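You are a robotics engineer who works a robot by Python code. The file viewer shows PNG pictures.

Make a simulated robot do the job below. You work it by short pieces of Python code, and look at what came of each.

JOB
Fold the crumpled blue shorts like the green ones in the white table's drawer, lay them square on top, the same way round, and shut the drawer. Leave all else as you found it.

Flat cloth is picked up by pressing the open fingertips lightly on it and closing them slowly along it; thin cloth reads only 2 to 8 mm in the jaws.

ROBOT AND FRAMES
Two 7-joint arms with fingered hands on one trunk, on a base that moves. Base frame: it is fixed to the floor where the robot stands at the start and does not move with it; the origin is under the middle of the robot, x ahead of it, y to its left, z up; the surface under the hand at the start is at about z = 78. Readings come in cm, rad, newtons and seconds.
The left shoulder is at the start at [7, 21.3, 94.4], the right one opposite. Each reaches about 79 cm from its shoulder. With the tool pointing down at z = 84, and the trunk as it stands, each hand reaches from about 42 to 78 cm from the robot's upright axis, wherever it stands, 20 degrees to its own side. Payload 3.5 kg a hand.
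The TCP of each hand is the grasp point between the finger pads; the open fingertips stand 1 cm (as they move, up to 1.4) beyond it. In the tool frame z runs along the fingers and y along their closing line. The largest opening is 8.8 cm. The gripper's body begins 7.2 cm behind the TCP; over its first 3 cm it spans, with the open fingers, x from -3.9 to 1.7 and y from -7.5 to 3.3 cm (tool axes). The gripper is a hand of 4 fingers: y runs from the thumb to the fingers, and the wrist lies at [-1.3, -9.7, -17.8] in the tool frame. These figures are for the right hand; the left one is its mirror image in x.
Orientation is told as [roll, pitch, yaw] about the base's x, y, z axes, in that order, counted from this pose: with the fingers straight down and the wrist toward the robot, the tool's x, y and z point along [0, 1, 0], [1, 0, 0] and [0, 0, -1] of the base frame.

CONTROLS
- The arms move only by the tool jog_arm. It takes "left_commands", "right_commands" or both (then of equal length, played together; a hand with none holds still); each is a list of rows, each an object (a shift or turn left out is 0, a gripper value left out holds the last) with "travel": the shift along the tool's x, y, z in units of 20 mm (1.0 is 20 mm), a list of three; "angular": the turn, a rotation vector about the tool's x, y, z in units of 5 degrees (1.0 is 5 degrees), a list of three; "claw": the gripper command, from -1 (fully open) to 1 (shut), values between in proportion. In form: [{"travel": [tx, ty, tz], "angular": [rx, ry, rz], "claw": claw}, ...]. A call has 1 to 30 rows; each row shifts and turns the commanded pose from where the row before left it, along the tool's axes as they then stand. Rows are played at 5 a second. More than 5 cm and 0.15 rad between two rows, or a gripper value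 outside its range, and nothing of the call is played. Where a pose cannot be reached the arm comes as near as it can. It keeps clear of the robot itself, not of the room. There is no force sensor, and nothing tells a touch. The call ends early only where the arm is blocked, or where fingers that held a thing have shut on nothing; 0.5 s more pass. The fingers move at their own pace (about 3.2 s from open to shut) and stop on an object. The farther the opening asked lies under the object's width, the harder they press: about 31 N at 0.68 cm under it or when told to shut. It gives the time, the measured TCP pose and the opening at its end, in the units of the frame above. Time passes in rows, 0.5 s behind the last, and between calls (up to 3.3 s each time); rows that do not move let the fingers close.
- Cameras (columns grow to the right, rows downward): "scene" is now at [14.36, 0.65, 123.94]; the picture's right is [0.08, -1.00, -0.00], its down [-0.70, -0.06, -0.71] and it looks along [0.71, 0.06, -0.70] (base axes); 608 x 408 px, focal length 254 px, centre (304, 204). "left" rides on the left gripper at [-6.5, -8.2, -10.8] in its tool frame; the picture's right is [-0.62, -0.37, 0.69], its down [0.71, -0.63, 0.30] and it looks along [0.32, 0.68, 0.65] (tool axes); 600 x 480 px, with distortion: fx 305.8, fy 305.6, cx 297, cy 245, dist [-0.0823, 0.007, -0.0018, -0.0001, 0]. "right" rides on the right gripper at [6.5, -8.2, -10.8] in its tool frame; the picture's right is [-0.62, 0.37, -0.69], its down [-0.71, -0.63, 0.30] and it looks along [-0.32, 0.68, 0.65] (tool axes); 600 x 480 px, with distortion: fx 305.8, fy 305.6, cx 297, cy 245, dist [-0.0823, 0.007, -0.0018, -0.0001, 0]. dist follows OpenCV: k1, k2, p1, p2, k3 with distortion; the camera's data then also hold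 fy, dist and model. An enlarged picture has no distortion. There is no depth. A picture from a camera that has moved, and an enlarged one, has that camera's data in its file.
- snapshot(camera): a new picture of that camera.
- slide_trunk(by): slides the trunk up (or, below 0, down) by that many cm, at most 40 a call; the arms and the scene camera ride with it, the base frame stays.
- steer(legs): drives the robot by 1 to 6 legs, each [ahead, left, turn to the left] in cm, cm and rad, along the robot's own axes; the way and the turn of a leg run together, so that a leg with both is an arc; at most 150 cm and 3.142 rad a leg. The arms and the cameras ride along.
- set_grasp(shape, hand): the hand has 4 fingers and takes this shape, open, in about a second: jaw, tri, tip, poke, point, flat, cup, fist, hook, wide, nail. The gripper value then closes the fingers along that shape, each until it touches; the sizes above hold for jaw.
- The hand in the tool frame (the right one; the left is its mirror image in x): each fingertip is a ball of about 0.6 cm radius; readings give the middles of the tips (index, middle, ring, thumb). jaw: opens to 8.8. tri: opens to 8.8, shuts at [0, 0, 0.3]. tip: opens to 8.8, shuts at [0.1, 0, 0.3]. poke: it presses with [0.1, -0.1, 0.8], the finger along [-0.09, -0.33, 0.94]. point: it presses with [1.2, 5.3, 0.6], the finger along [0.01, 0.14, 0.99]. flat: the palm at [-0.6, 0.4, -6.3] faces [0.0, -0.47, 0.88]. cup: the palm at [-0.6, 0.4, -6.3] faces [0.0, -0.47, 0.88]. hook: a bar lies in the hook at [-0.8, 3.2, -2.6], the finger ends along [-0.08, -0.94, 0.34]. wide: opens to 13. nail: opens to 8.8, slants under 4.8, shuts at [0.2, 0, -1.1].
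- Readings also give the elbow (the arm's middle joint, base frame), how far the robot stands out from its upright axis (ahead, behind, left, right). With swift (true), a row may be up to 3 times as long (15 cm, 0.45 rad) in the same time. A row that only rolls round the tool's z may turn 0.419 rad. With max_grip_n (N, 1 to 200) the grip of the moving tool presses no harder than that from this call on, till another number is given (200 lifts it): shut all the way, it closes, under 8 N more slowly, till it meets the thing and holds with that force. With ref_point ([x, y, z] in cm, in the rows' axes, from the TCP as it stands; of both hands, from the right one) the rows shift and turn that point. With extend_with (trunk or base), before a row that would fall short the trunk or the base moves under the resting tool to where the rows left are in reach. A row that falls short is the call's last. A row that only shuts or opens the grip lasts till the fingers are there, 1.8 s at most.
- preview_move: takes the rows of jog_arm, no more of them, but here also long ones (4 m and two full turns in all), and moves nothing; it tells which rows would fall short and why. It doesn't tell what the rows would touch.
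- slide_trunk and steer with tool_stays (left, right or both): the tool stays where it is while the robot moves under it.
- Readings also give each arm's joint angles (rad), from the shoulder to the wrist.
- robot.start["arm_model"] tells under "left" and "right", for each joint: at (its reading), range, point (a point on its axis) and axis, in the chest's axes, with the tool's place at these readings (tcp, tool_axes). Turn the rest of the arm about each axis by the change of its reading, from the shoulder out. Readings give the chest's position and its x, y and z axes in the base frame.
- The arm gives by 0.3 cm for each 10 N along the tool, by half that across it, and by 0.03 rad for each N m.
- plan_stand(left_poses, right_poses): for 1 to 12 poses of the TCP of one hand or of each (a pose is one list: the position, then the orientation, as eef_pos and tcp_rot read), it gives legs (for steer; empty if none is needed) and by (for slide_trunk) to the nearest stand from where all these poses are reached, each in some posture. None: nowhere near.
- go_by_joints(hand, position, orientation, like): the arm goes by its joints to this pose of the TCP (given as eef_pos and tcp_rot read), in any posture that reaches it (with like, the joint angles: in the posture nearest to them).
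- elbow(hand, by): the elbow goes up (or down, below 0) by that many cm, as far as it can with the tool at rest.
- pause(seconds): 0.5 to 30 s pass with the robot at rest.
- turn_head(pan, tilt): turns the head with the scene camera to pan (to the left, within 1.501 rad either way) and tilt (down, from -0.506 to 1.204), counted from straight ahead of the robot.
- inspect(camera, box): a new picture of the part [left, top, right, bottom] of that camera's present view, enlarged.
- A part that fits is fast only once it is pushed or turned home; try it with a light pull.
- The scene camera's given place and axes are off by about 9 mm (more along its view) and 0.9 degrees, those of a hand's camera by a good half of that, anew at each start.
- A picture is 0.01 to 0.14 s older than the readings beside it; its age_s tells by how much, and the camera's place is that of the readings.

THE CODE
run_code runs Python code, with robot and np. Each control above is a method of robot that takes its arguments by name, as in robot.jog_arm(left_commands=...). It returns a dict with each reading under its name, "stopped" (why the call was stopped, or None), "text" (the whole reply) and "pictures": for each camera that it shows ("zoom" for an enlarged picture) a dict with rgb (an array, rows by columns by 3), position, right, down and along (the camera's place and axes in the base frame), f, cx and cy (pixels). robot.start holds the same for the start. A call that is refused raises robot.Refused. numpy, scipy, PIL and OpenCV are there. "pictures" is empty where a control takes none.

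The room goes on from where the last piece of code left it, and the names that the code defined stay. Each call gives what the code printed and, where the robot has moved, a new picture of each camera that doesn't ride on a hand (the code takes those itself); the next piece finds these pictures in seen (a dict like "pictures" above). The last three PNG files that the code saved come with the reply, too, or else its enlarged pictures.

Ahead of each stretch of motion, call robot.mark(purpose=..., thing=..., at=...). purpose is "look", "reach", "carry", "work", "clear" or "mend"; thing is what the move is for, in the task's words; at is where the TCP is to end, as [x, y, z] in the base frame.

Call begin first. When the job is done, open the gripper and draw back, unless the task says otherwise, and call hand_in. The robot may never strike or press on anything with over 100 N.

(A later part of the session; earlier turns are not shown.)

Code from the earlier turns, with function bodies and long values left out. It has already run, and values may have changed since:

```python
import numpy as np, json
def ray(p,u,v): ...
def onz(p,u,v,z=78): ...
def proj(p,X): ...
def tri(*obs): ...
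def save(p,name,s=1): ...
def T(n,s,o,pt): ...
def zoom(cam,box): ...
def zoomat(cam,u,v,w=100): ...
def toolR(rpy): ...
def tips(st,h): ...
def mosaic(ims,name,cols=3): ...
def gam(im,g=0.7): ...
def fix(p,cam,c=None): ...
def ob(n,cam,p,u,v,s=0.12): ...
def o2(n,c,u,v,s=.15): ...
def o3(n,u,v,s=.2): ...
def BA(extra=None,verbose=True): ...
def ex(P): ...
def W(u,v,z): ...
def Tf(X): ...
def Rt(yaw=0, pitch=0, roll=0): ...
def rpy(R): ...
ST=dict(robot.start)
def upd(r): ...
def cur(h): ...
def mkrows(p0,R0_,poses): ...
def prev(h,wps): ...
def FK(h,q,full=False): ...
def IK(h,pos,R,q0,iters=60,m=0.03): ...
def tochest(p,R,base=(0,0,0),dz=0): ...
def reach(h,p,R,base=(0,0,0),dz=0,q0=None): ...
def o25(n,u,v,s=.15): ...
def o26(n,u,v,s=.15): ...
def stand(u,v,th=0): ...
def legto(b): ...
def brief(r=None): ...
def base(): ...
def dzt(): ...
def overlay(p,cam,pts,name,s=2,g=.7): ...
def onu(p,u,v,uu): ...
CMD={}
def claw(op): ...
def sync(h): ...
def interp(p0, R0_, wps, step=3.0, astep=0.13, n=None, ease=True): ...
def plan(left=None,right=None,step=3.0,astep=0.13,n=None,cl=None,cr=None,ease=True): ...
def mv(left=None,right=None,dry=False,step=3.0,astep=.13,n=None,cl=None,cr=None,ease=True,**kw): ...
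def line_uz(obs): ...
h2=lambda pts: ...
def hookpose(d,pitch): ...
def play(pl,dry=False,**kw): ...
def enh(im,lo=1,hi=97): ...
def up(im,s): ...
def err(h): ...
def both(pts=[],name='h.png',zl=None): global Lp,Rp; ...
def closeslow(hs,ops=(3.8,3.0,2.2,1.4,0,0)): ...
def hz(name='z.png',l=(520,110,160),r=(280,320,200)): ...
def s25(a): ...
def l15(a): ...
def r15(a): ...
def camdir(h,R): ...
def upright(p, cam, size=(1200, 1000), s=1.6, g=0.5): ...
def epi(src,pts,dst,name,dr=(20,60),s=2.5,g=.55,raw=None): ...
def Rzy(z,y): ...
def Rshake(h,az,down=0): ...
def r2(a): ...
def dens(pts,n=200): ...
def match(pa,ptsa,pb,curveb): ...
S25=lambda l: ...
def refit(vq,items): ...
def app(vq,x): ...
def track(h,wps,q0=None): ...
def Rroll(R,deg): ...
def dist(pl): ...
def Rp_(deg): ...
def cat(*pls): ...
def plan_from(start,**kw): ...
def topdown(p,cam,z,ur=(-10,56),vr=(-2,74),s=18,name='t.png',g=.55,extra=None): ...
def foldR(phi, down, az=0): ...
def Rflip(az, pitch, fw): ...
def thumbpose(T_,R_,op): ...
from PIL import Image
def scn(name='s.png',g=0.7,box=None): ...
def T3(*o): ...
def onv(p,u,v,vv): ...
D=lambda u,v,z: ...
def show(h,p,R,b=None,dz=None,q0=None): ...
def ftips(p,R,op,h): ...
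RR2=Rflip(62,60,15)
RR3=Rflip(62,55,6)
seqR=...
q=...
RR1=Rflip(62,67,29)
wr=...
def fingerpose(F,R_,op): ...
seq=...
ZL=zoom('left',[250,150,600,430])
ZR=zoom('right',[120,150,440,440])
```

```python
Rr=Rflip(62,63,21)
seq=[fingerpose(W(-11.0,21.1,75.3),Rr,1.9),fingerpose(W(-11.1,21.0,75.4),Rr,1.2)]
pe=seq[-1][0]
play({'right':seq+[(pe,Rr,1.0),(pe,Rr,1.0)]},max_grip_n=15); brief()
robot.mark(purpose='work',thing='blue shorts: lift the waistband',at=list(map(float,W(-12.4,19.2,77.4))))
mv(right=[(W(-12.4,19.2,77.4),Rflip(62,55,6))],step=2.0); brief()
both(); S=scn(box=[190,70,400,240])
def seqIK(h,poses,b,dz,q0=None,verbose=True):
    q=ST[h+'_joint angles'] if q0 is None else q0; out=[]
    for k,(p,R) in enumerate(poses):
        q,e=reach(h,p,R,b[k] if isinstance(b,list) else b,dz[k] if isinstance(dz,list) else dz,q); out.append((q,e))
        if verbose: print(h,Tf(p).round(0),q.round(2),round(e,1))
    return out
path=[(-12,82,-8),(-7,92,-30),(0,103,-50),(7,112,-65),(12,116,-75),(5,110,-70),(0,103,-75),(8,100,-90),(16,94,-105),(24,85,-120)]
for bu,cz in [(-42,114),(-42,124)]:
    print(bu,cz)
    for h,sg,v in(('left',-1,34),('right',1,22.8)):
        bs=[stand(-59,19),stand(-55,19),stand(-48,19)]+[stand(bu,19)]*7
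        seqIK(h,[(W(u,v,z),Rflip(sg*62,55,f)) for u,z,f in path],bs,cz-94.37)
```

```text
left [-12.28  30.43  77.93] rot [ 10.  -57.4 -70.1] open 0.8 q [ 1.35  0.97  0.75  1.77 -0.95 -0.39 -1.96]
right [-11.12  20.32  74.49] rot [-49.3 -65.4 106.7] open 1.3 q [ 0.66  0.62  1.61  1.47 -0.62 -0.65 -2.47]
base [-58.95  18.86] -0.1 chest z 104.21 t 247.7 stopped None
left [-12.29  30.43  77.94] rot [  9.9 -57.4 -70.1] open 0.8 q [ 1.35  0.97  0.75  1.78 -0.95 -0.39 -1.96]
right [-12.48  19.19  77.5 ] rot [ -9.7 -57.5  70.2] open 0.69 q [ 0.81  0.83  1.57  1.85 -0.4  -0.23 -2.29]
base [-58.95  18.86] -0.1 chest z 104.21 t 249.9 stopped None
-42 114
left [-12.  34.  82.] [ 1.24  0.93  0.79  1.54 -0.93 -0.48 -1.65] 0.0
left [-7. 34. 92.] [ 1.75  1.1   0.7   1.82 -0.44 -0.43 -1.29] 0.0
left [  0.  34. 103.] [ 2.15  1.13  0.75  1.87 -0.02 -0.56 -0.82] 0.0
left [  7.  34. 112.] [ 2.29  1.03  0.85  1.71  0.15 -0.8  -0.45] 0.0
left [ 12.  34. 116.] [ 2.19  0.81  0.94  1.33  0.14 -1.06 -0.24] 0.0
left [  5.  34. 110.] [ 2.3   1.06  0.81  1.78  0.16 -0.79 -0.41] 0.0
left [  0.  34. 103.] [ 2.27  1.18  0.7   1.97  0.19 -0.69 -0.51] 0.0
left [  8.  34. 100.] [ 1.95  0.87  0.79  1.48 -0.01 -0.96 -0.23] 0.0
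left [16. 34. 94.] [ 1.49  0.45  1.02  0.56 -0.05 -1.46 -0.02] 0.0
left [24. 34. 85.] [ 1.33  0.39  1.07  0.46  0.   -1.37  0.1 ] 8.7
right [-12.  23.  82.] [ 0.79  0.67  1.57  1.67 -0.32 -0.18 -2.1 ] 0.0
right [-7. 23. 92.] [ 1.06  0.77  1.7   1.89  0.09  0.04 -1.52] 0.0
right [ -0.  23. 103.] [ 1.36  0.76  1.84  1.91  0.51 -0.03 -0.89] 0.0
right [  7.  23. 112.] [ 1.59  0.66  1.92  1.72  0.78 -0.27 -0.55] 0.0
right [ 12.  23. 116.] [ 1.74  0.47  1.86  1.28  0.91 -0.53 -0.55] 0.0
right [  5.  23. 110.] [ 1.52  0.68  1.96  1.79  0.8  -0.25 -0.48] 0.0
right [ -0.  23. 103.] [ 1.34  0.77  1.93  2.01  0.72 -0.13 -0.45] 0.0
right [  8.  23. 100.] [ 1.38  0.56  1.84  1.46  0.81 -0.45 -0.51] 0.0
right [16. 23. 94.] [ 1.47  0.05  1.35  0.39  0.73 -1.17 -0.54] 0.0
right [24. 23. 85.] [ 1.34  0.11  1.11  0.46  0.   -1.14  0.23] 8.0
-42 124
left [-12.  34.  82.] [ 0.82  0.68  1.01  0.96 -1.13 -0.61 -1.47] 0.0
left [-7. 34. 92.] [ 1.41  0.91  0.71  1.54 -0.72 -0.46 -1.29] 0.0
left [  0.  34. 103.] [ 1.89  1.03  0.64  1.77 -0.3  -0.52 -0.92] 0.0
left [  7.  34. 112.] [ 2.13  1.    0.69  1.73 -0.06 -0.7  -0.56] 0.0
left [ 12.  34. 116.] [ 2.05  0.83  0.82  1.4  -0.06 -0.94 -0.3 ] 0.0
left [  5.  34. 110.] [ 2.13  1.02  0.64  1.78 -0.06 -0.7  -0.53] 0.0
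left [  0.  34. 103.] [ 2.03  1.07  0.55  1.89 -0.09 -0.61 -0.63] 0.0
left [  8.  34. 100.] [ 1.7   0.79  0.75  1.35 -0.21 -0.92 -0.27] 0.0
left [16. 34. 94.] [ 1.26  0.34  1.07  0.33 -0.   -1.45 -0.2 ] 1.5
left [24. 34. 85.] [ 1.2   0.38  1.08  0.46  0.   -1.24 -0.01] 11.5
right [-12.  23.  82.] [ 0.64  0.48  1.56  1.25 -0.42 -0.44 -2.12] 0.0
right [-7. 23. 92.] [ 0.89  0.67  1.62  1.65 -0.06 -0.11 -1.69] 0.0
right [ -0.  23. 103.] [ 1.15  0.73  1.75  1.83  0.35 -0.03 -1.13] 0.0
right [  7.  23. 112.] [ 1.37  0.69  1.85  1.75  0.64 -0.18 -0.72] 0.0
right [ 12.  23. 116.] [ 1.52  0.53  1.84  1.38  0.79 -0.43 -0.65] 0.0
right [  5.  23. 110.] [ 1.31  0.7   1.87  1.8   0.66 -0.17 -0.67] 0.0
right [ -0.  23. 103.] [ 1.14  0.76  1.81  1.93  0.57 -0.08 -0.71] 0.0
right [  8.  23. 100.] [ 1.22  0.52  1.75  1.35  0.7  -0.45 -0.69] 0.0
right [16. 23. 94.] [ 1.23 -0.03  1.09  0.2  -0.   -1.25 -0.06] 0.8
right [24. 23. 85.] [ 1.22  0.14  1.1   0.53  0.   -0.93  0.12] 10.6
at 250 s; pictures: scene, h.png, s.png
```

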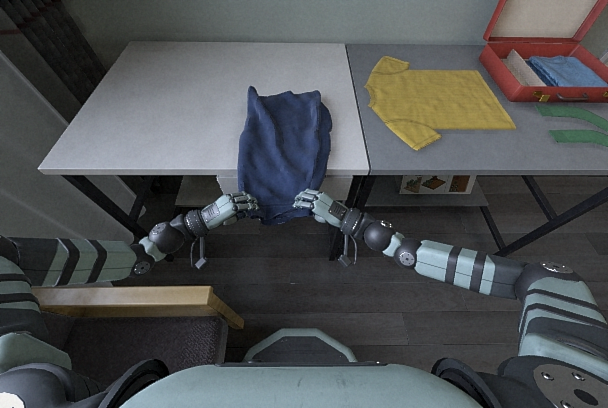

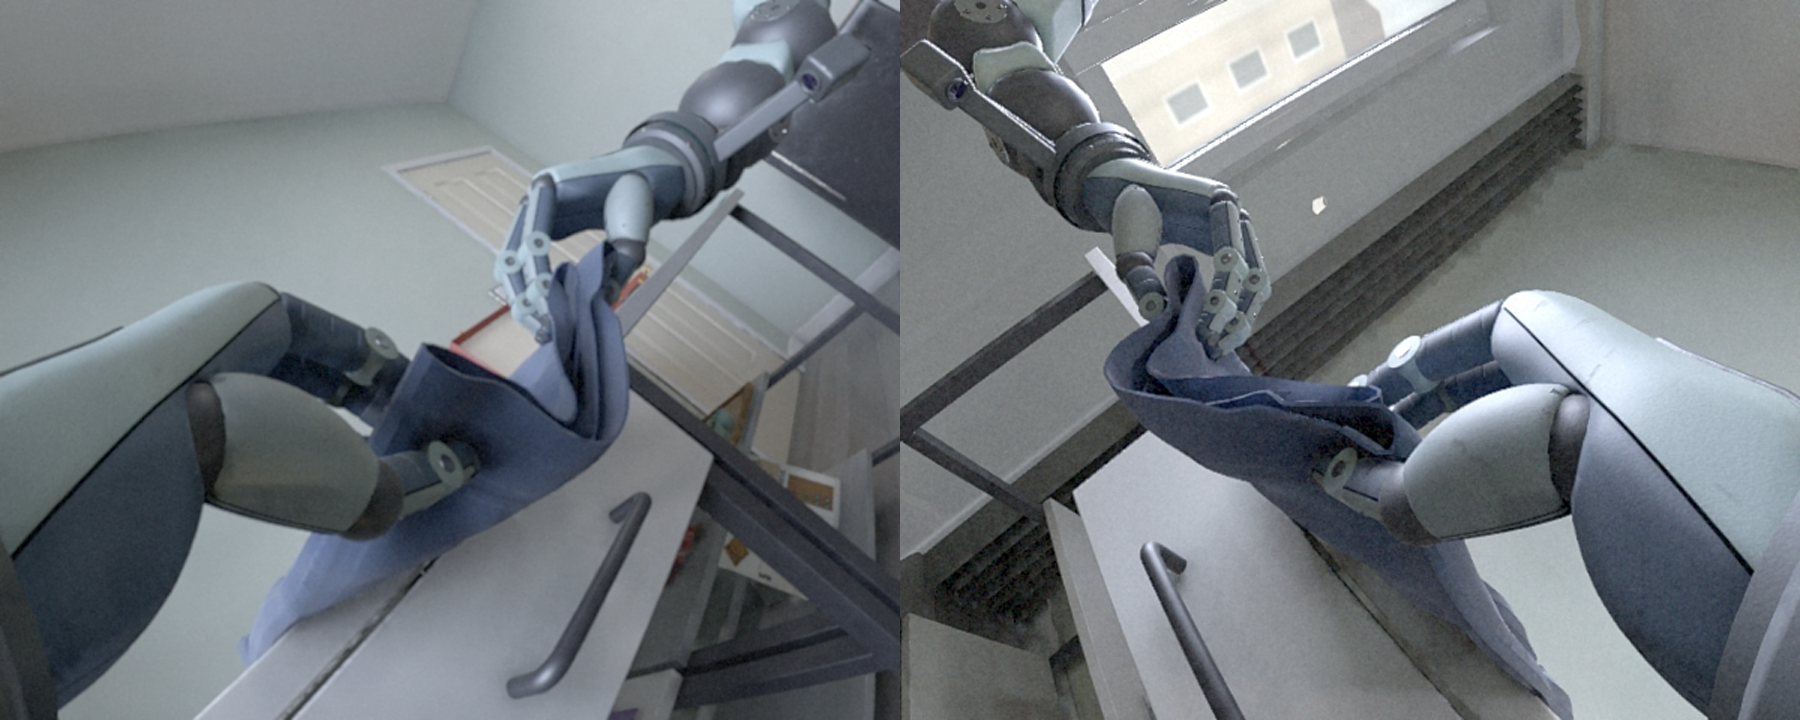

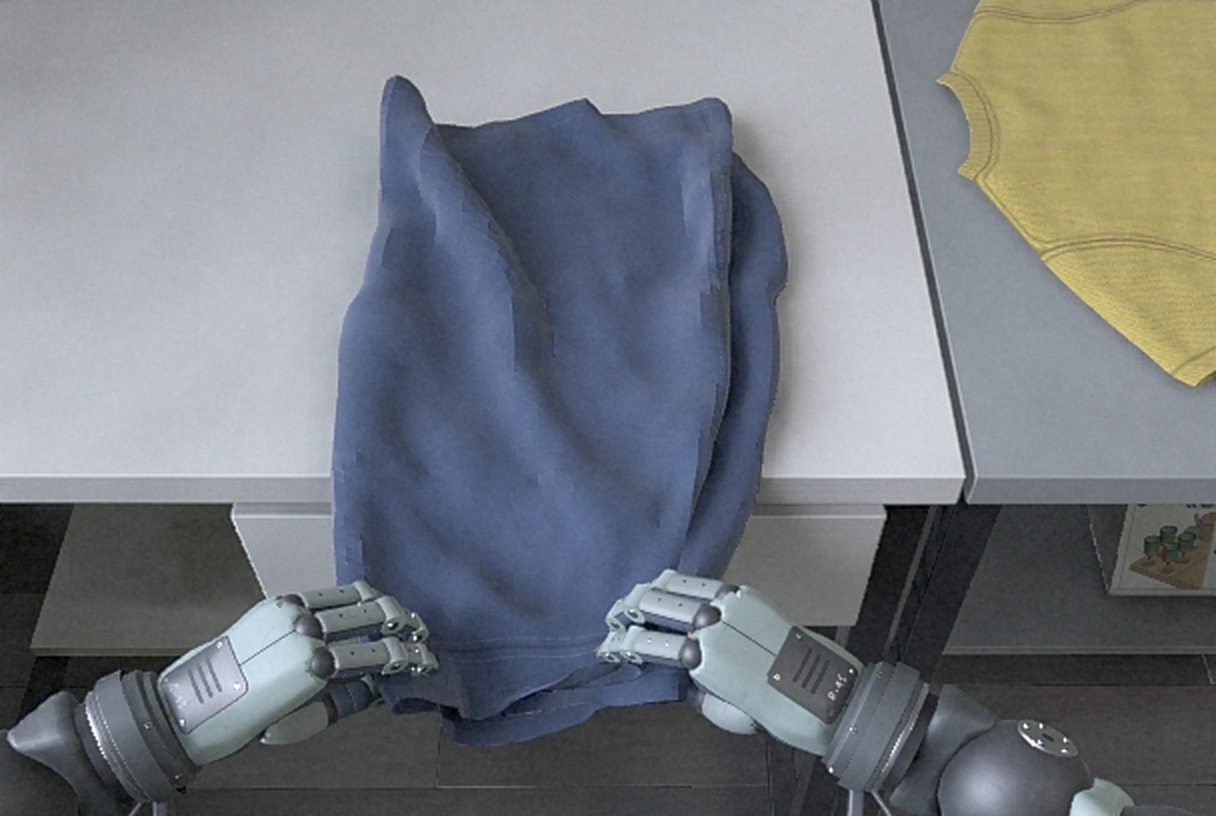

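```python
print({k:v for k,v in ST.items() if 'stands' in k})
path1=[(-12.3,83,-8),(-9.5,92,-28),(-5,100,-45),(-1,105,-55)]
path2=[(-1,105,-55),(6,112,-65),(11,116,-75),(5,110,-72),(0,103,-78),(8,100,-90),(16,94,-103),(24,85,-115)]
for h,sg,v in(('left',-1,34),('right',1,21.5)):
    o=seqIK(h,[(W(u,v,z),Rflip(sg*62,55,f)) for u,z,f in path1],base(),dzt())
    q=o[-1][0]
    for bu in(-52,-45,-39,-33):
        q,e=reach(h,W(-1,v,105),Rflip(sg*62,55,-55),stand(bu,17.5),dzt(),q)
    seqIK(h,[(W(u,v,z),Rflip(sg*62,55,f)) for u,z,f in path2],stand(-33,17.5),dzt(),q)
```

```text
{'stands out': [50.0, 26.0, 52.0, 47.0]}
left [-12.  34.  83.] [ 1.65  1.16  0.7   1.89 -0.65 -0.42 -1.68] 0.0
left [-9. 34. 92.] [ 2.03  1.18  0.76  1.9  -0.23 -0.45 -1.18] 0.0
left [ -5.  34. 100.] [ 2.14  1.    0.88  1.63 -0.04 -0.68 -0.73] 0.0
left [ -1.  34. 105.] [ 2.11  0.81  0.97  1.29  0.02 -0.92 -0.5 ] 0.0
left [ -1.  34. 105.] [ 2.91  1.67  0.85  2.36  0.74 -0.67 -0.53] 0.0
left [  6.  34. 112.] [ 2.83  1.23  0.75  1.96  0.38 -0.88 -0.28] 0.0
left [ 11.  34. 116.] [ 2.65  0.99  0.82  1.63  0.23 -1.1  -0.07] 0.0
left [  5.  34. 110.] [ 2.86  1.23  0.66  2.    0.37 -0.91 -0.21] 0.0
left [  0.  34. 103.] [ 2.94  1.48  0.59  2.23  0.62 -0.81 -0.3 ] 0.0
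left [  8.  34. 100.] [ 2.54  1.09  0.53  1.89  0.14 -0.95 -0.13] 0.0
left [16. 34. 94.] [ 2.04  0.85  0.72  1.43 -0.08 -1.15  0.06] 0.0
left [24. 34. 85.] [ 1.45  0.42  1.03  0.43 -0.11 -1.63  0.17] 0.0
right [-12.  22.  83.] [ 0.96  0.83  1.64  1.99 -0.18  0.02 -1.97] 0.0
right [-9. 21. 92.] [ 1.27  0.82  1.77  1.97  0.25  0.05 -1.32] 0.0
right [ -5.  22. 100.] [ 1.53  0.68  1.85  1.66  0.58 -0.19 -0.92] 0.0
right [ -1.  21. 105.] [ 1.7   0.51  1.83  1.28  0.75 -0.43 -0.84] 0.0
right [ -1.  21. 105.] [ 1.67  0.84  2.1   2.46  0.82  0.07 -0.1 ] 0.0
right [  6.  22. 112.] [ 1.8   0.72  2.08  2.01  0.9  -0.26 -0.14] 0.0
right [ 11.  22. 116.] [ 1.9   0.59  2.02  1.62  1.   -0.48 -0.19] 0.0
right [  5.  22. 110.] [ 1.73  0.73  2.1   2.05  0.92 -0.27 -0.06] 0.0
right [ -0.  22. 103.] [ 1.56  0.81  2.09  2.32  0.85 -0.14  0.05] 0.0
right [  8.  21. 100.] [ 1.49  0.71  2.    1.93  0.86 -0.33 -0.12] 0.0
right [16. 22. 94.] [ 1.46  0.53  1.85  1.41  0.9  -0.58 -0.3 ] 0.0
right [24. 22. 85.] [ 1.47  0.02  1.27  0.36  0.68 -1.3  -0.34] 0.0
at 250 s; pictures: none, as the robot has not moved
```

```python
def two(path,vl,vr,az=62,pi=55,dzl=0.6):
    n=len(path)
    vl=np.broadcast_to(vl,n); vr=np.broadcast_to(vr,n)
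    L=[(W(u,a,z+dzl),Rflip(-az,pi,f)) for (u,z,f),a in zip(path,vl)]
    R_=[(W(u,b,z),Rflip(az,pi,f)) for (u,z,f),b in zip(path,vr)]
    return dict(left=L,right=R_)
path1=[(-12.3,83,-8),(-9.5,92,-28),(-4.5,100.5,-46),(1,107,-58)]
tw=two(path1,[31.6,32.8,33.6,34],[19.6,20.5,21.3,21.7])
print(mv(**tw,dry=True))
robot.mark(purpose='work',thing='blue shorts: fold the waist half over the legs',at=list(map(float,tw['left'][-1][0])))
mv(**tw,step=2.5); brief()
both(); S=scn(box=[150,0,450,220])
```

```text
every row is in reach
left [  1.06  33.91 107.5 ] rot [-50.  -11.7 -30.9] open 0.4 q [ 2.11  0.74  1.02  1.16  0.08 -1.01 -0.45]
right [  0.9   21.7  107.12] rot [ 49.7 -12.   31. ] open 0.59 q [ 1.77  0.44  1.81  1.14  0.8  -0.52 -0.83]
base [-58.95  18.86] -0.1 chest z 104.3 t 253.5 stopped None
at 254 s; pictures: scene, h.png, s.png
```

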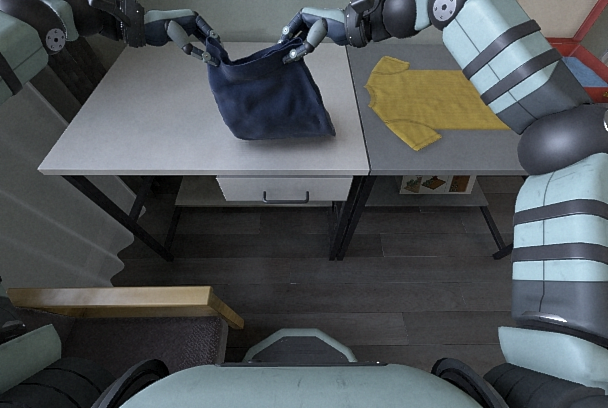

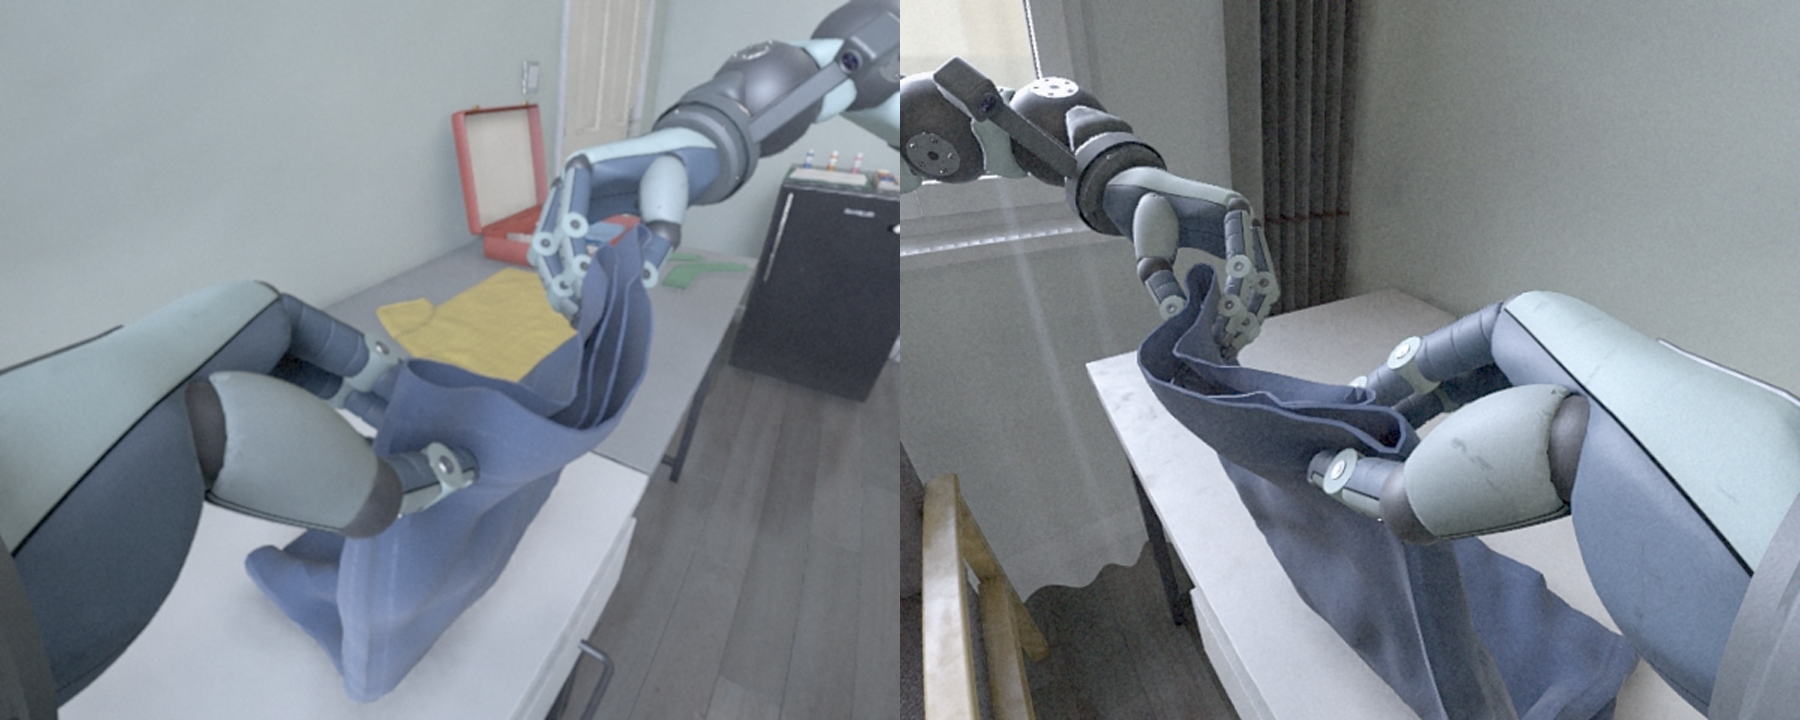

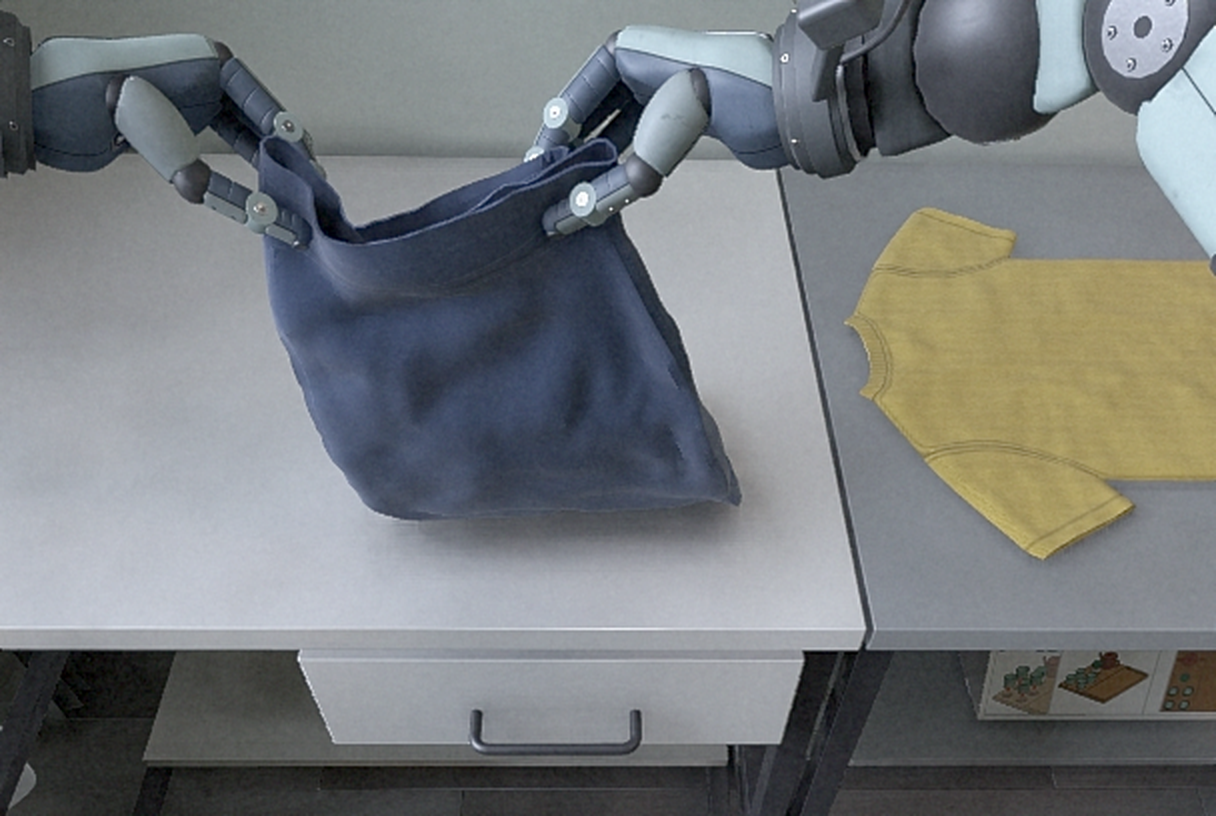

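```python
ZL=zoom('left',[130,290,380,480]); Image.fromarray(gam(ZL['rgb'],.7)).resize((1200,958)).save('a.png')
ZR=zoom('right',[270,290,520,480]); Image.fromarray(gam(ZR['rgb'],0.55)).resize((1200,958),Image.LANCZOS).save('b.png')
s_=fix(S,'scene')
for px in[(380,515),(420,520),(560,510),(738,503)]: print(Tf(onz(s_,px[0]/2,px[1]/2,79.5)).round(1))
```

```text
[ 9.9 36.8 79.5]
[ 9.3 33.6 79.5]
[10.5 22.8 79.5]
[11.4  8.7 79.5]
at 254 s; pictures: a.png, b.png
```

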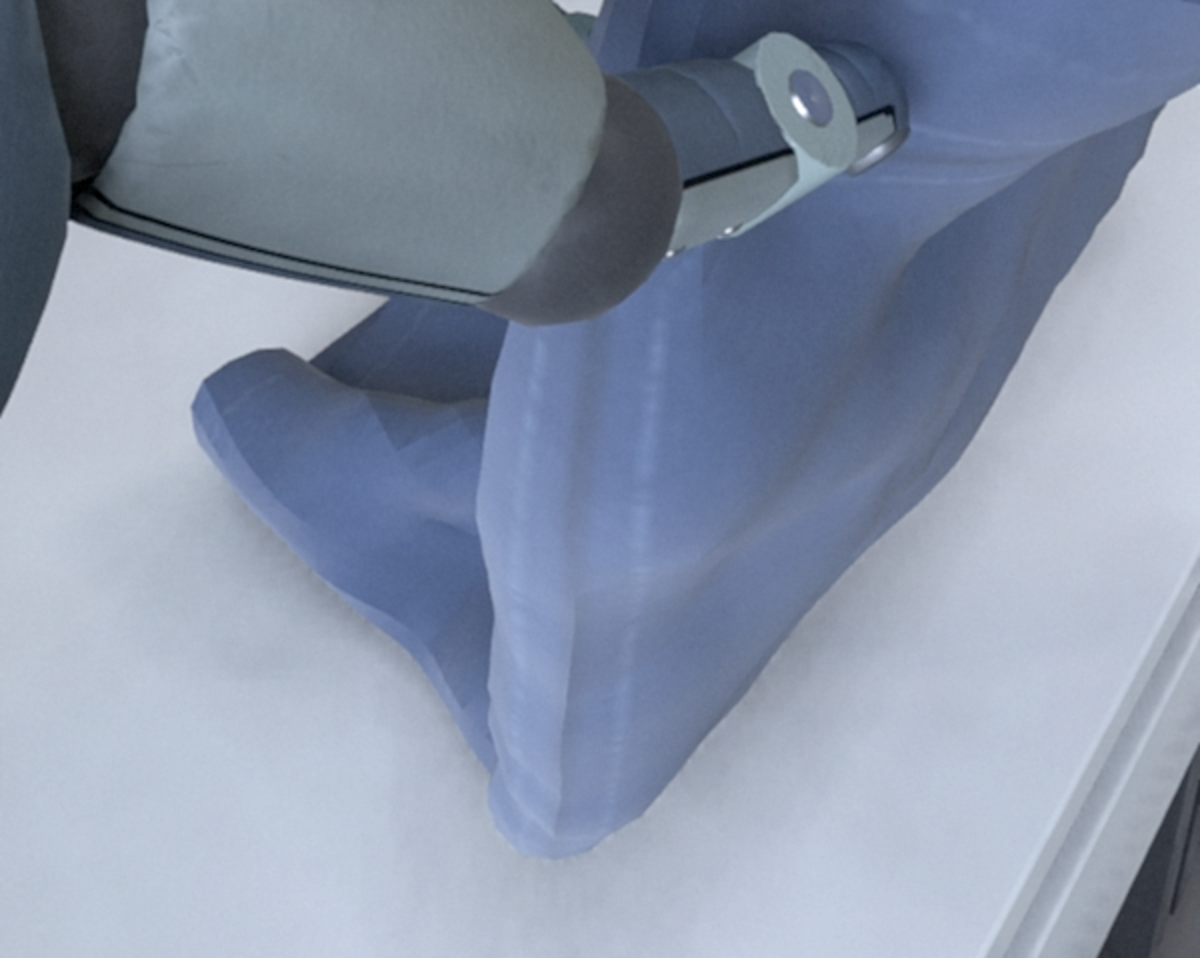

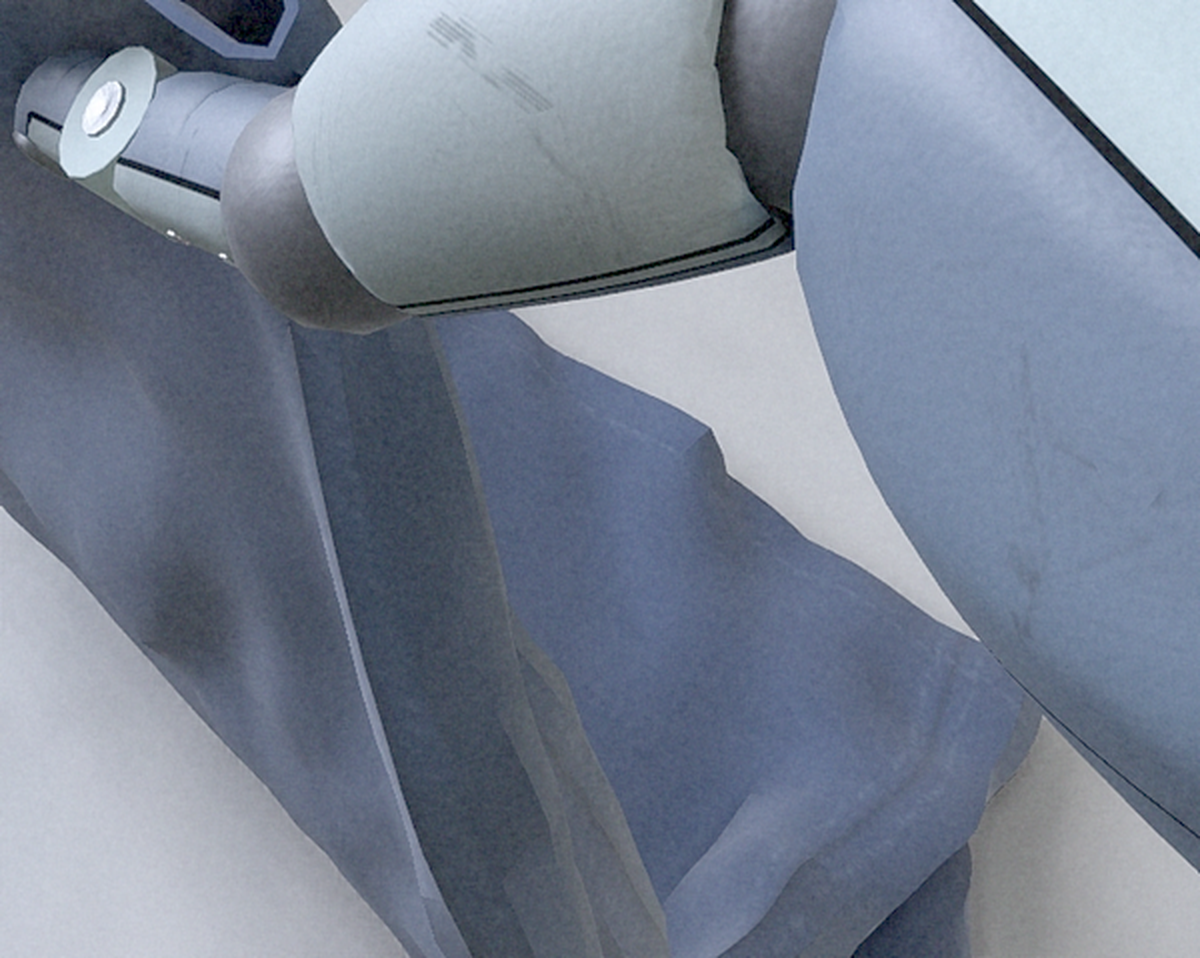

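```python
zl=fix(ZL,'left');zr=fix(ZR,'right')
print('bend L',T3((s_,385,516),(zl,560,855)))
print('bend R',T3((s_,738,500),(zl,1163,110)))
for z in(79,81,83): print(z,'inner hem corner',Tf(onz(zl,205/2,390/2,z+.7)).round(1),'valley',Tf(onz(zl,315/2,358/2,z+.7)).round(1),'outer',Tf(onz(zr,1030/2,700/2,z)).round(1),'kink',Tf(onz(zr,710/2,430/2,z)).round(1))
print(legto(stand(-36,17.5)))
```

```text
bend L (array([ 8.3, 35.9, 81. ]), array([0.01, 0.01]))
bend R (array([ 6.3,  9.7, 84.5]), array([0.03, 0.03]))
79 inner hem corner [27.1 33.9 79.7] valley [25.3 31.1 79.7] outer [26.4 11.2 79. ] kink [26.7 21.1 79. ]
81 inner hem corner [25.4 34.4 81.7] valley [23.6 31.7 81.7] outer [24.7 11.3 81. ] kink [24.9 20.6 81. ]
83 inner hem corner [23.6 34.8 83.7] valley [22.  32.3 83.7] outer [23.  11.4 83. ] kink [23.2 20.2 83. ]
[22.954482203182593, -1.3433417105465928, 0.001256543290301615]
at 254 s; pictures: none, as the robot has not moved
```

```python
keep={h:CMD[h] for h in('left','right')}
r=upd(robot.steer(legs=[legto(stand(-35.5,17.5))],tool_stays='both')); print(r['stopped']); sync('left'); sync('right'); brief()
print({k:v for k,v in ST.items() if 'elbow' in k})
both(); S=scn(box=[100,0,500,330])
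path2=[(5,112,-64),(9,119,-72),(10,122,-75)]
tw=two(path2,34.2,21.9)
print(mv(**tw,dry=True))
```

```text
None
left [  1.52  33.97 107.52] rot [-49.7 -11.8 -31.2] open 0.4 q [ 2.77  1.46  0.89  2.19  0.57 -0.72 -0.46]
right [  1.39  21.67 107.09] rot [ 49.8 -12.1  31. ] open 0.59 q [ 1.71  0.81  2.08  2.28  0.83 -0.05 -0.17]
base [-34.99  17.41] -0.2 chest z 104.11 t 259.1 stopped None
{'left_elbow': [33.09, 39.8, 108.69], 'right_elbow': [39.08, -52.99, 108.61]}
every row is in reach
at 259 s; pictures: scene, h.png, s.png
```

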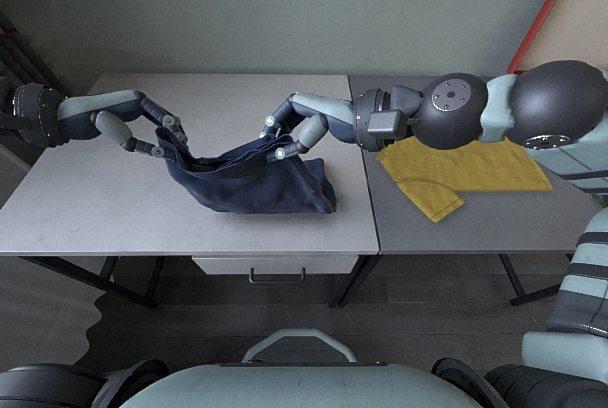

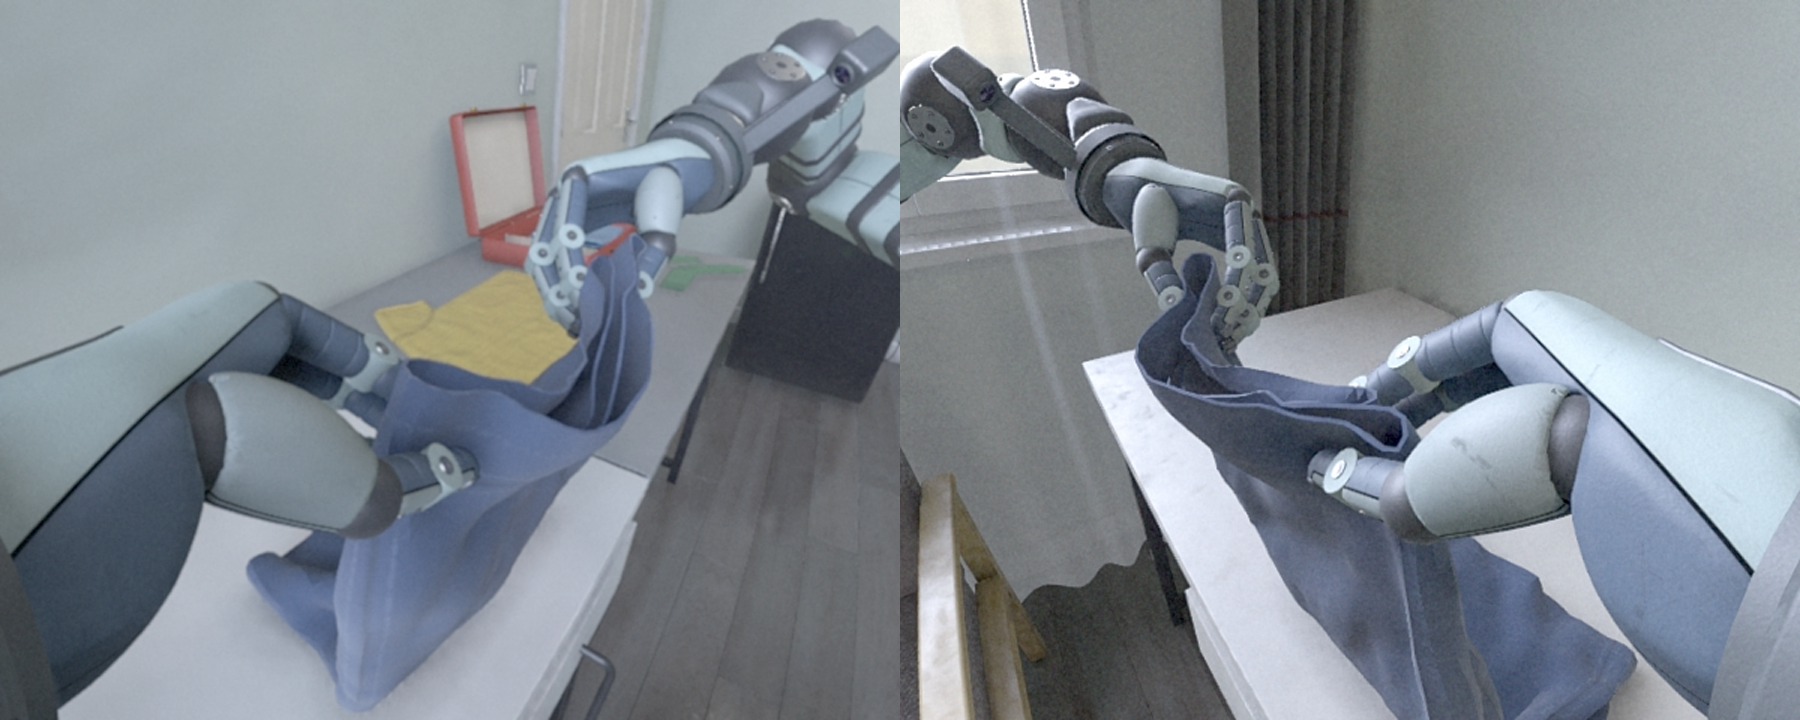

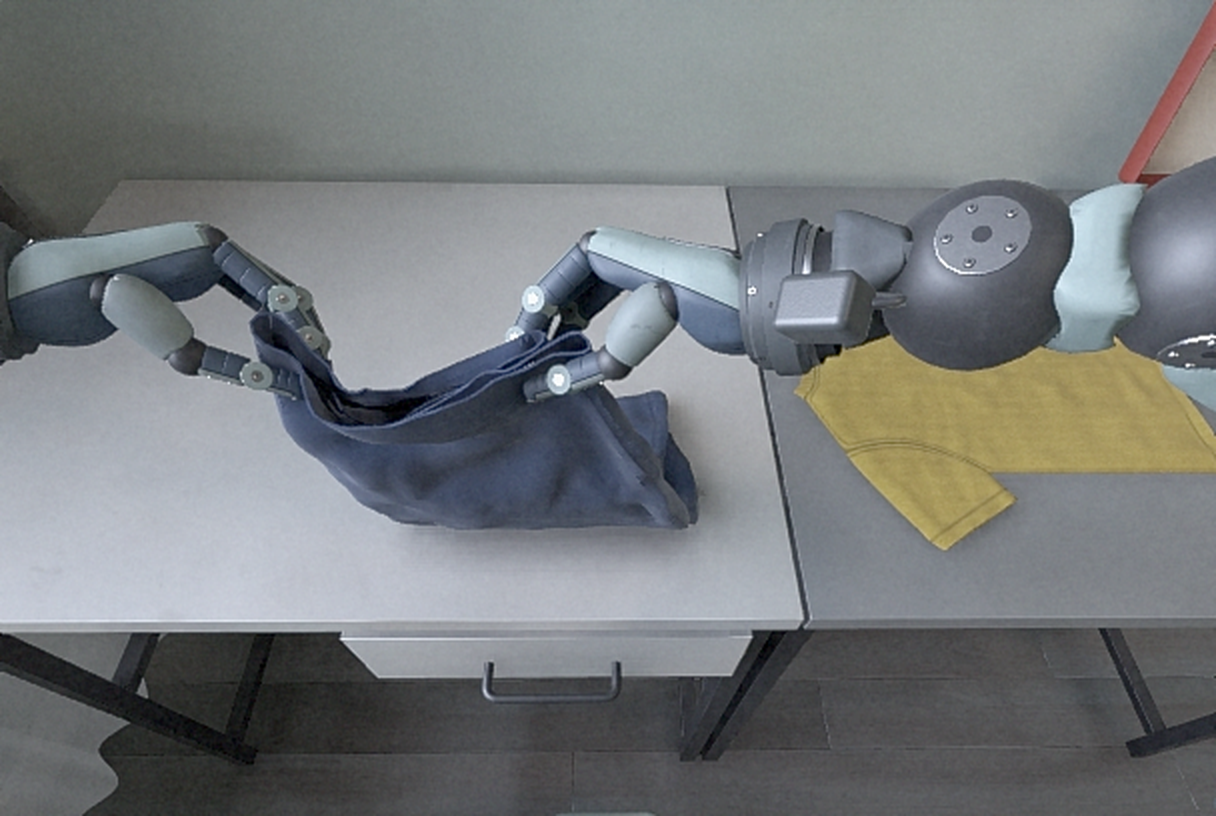

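```python
tw=two([(5,112,-64),(9,118.5,-72),(11,122,-76)],[34.2,34.5,34.7],[21.7,21.8,21.9])
mv(**tw,step=2.5); brief()
both(); S=scn(box=[100,0,500,330])
```

```text
left [ 10.95  34.66 122.61] rot [-59.2   3.6 -30.4] open 0.4 q [ 2.58  0.87  1.04  1.34  0.48 -1.26 -0.14]
right [ 10.99  21.96 121.97] rot [59.   3.6 30.4] open 0.59 q [ 2.09  0.47  1.95  1.33  1.06 -0.63 -0.25]
base [-34.99  17.41] -0.2 chest z 104.02 t 262.2 stopped None
at 264 s; pictures: scene, h.png, s.png
```

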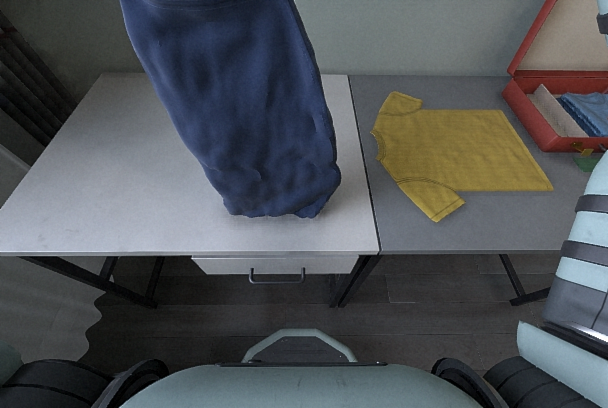

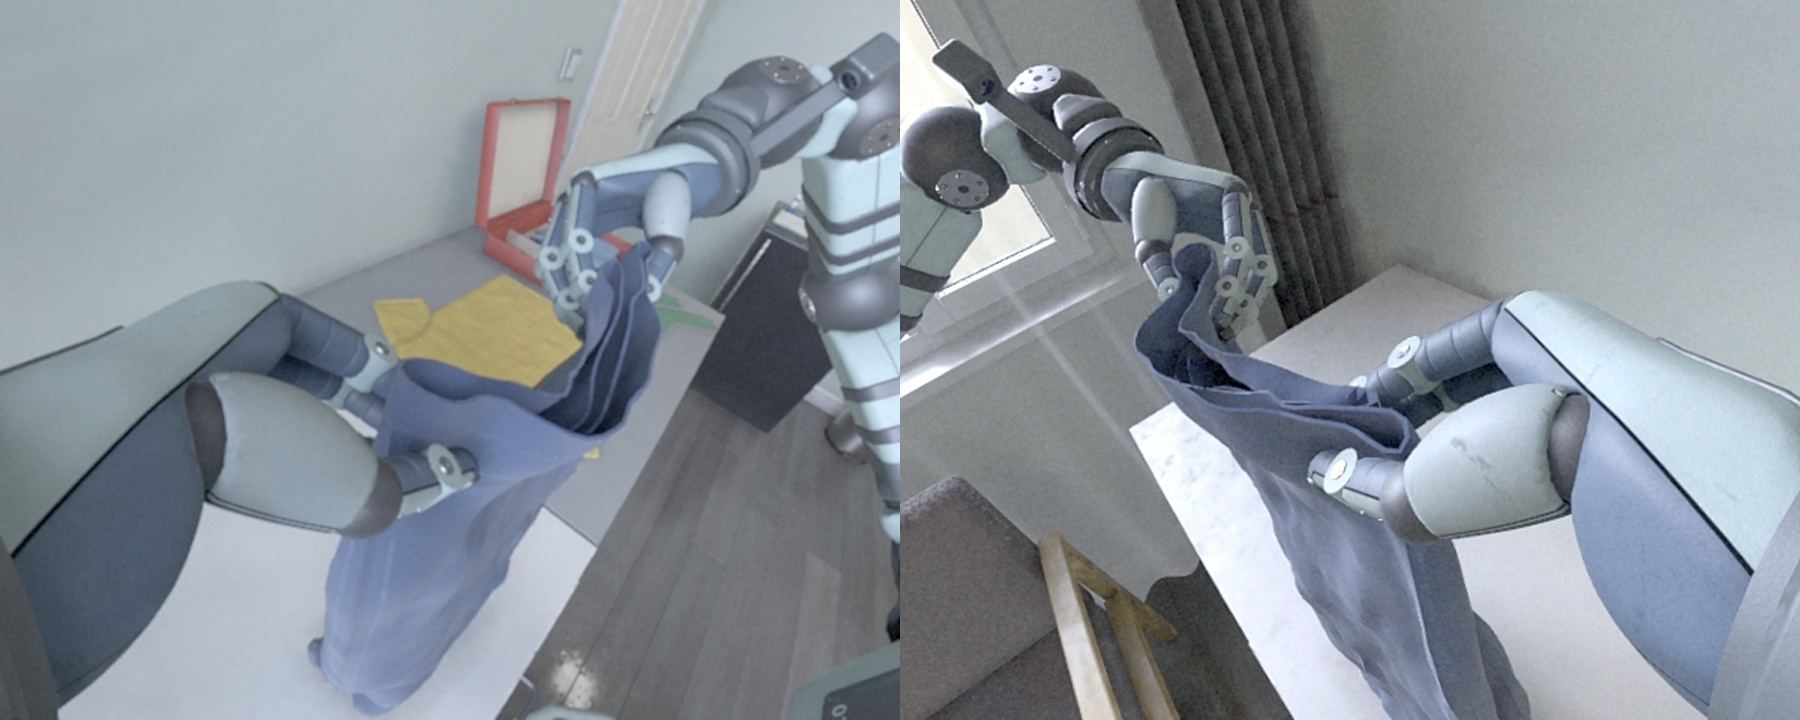

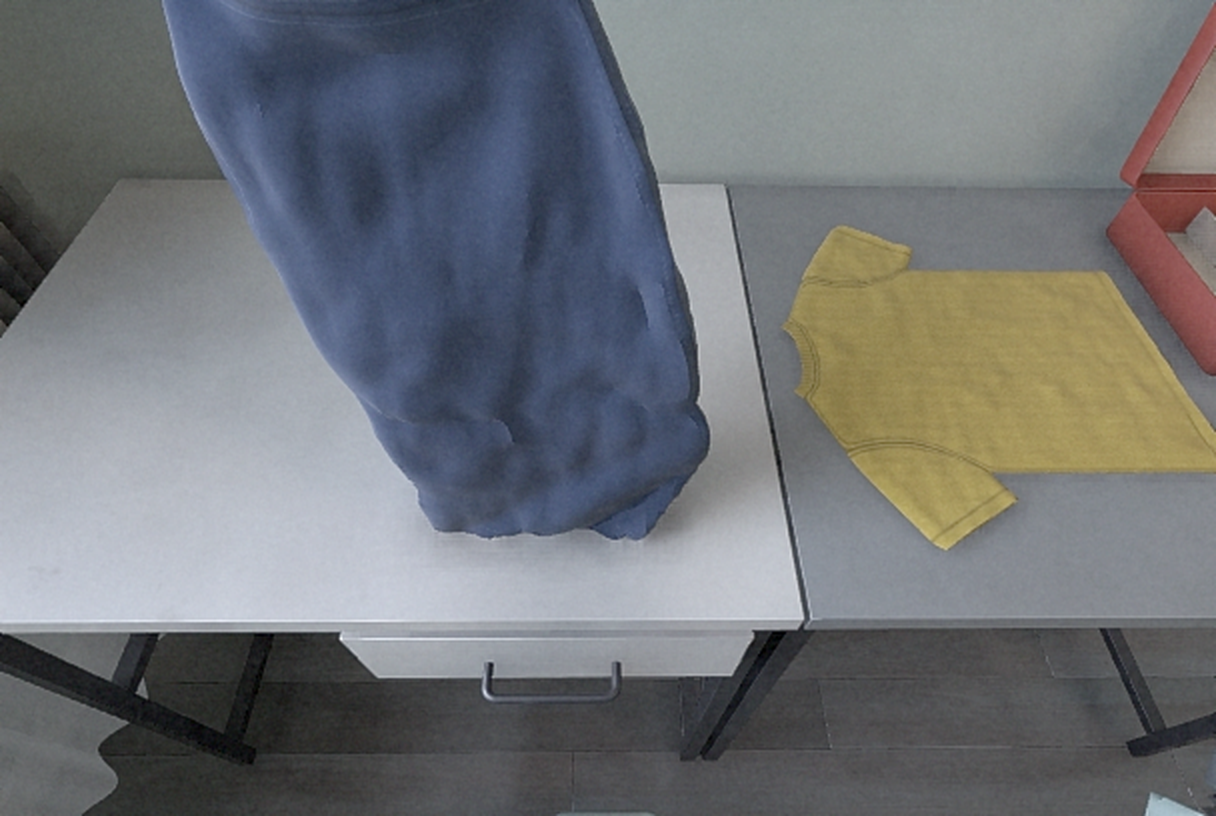

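```python
Z2=scn('s.png',0.55,box=[205,150,355,250])
ZL=zoom('left',[180,330,370,480]); Image.fromarray(gam(ZL['rgb'],.7)).resize((1200,958)).save('a.png')
ZR=zoom('right',[270,330,460,480]); Image.fromarray(gam(ZR['rgb'],0.55)).resize((1200,958),Image.LANCZOS).save('b.png')
```

```text
at 264 s; pictures: s.png, a.png, b.png
```

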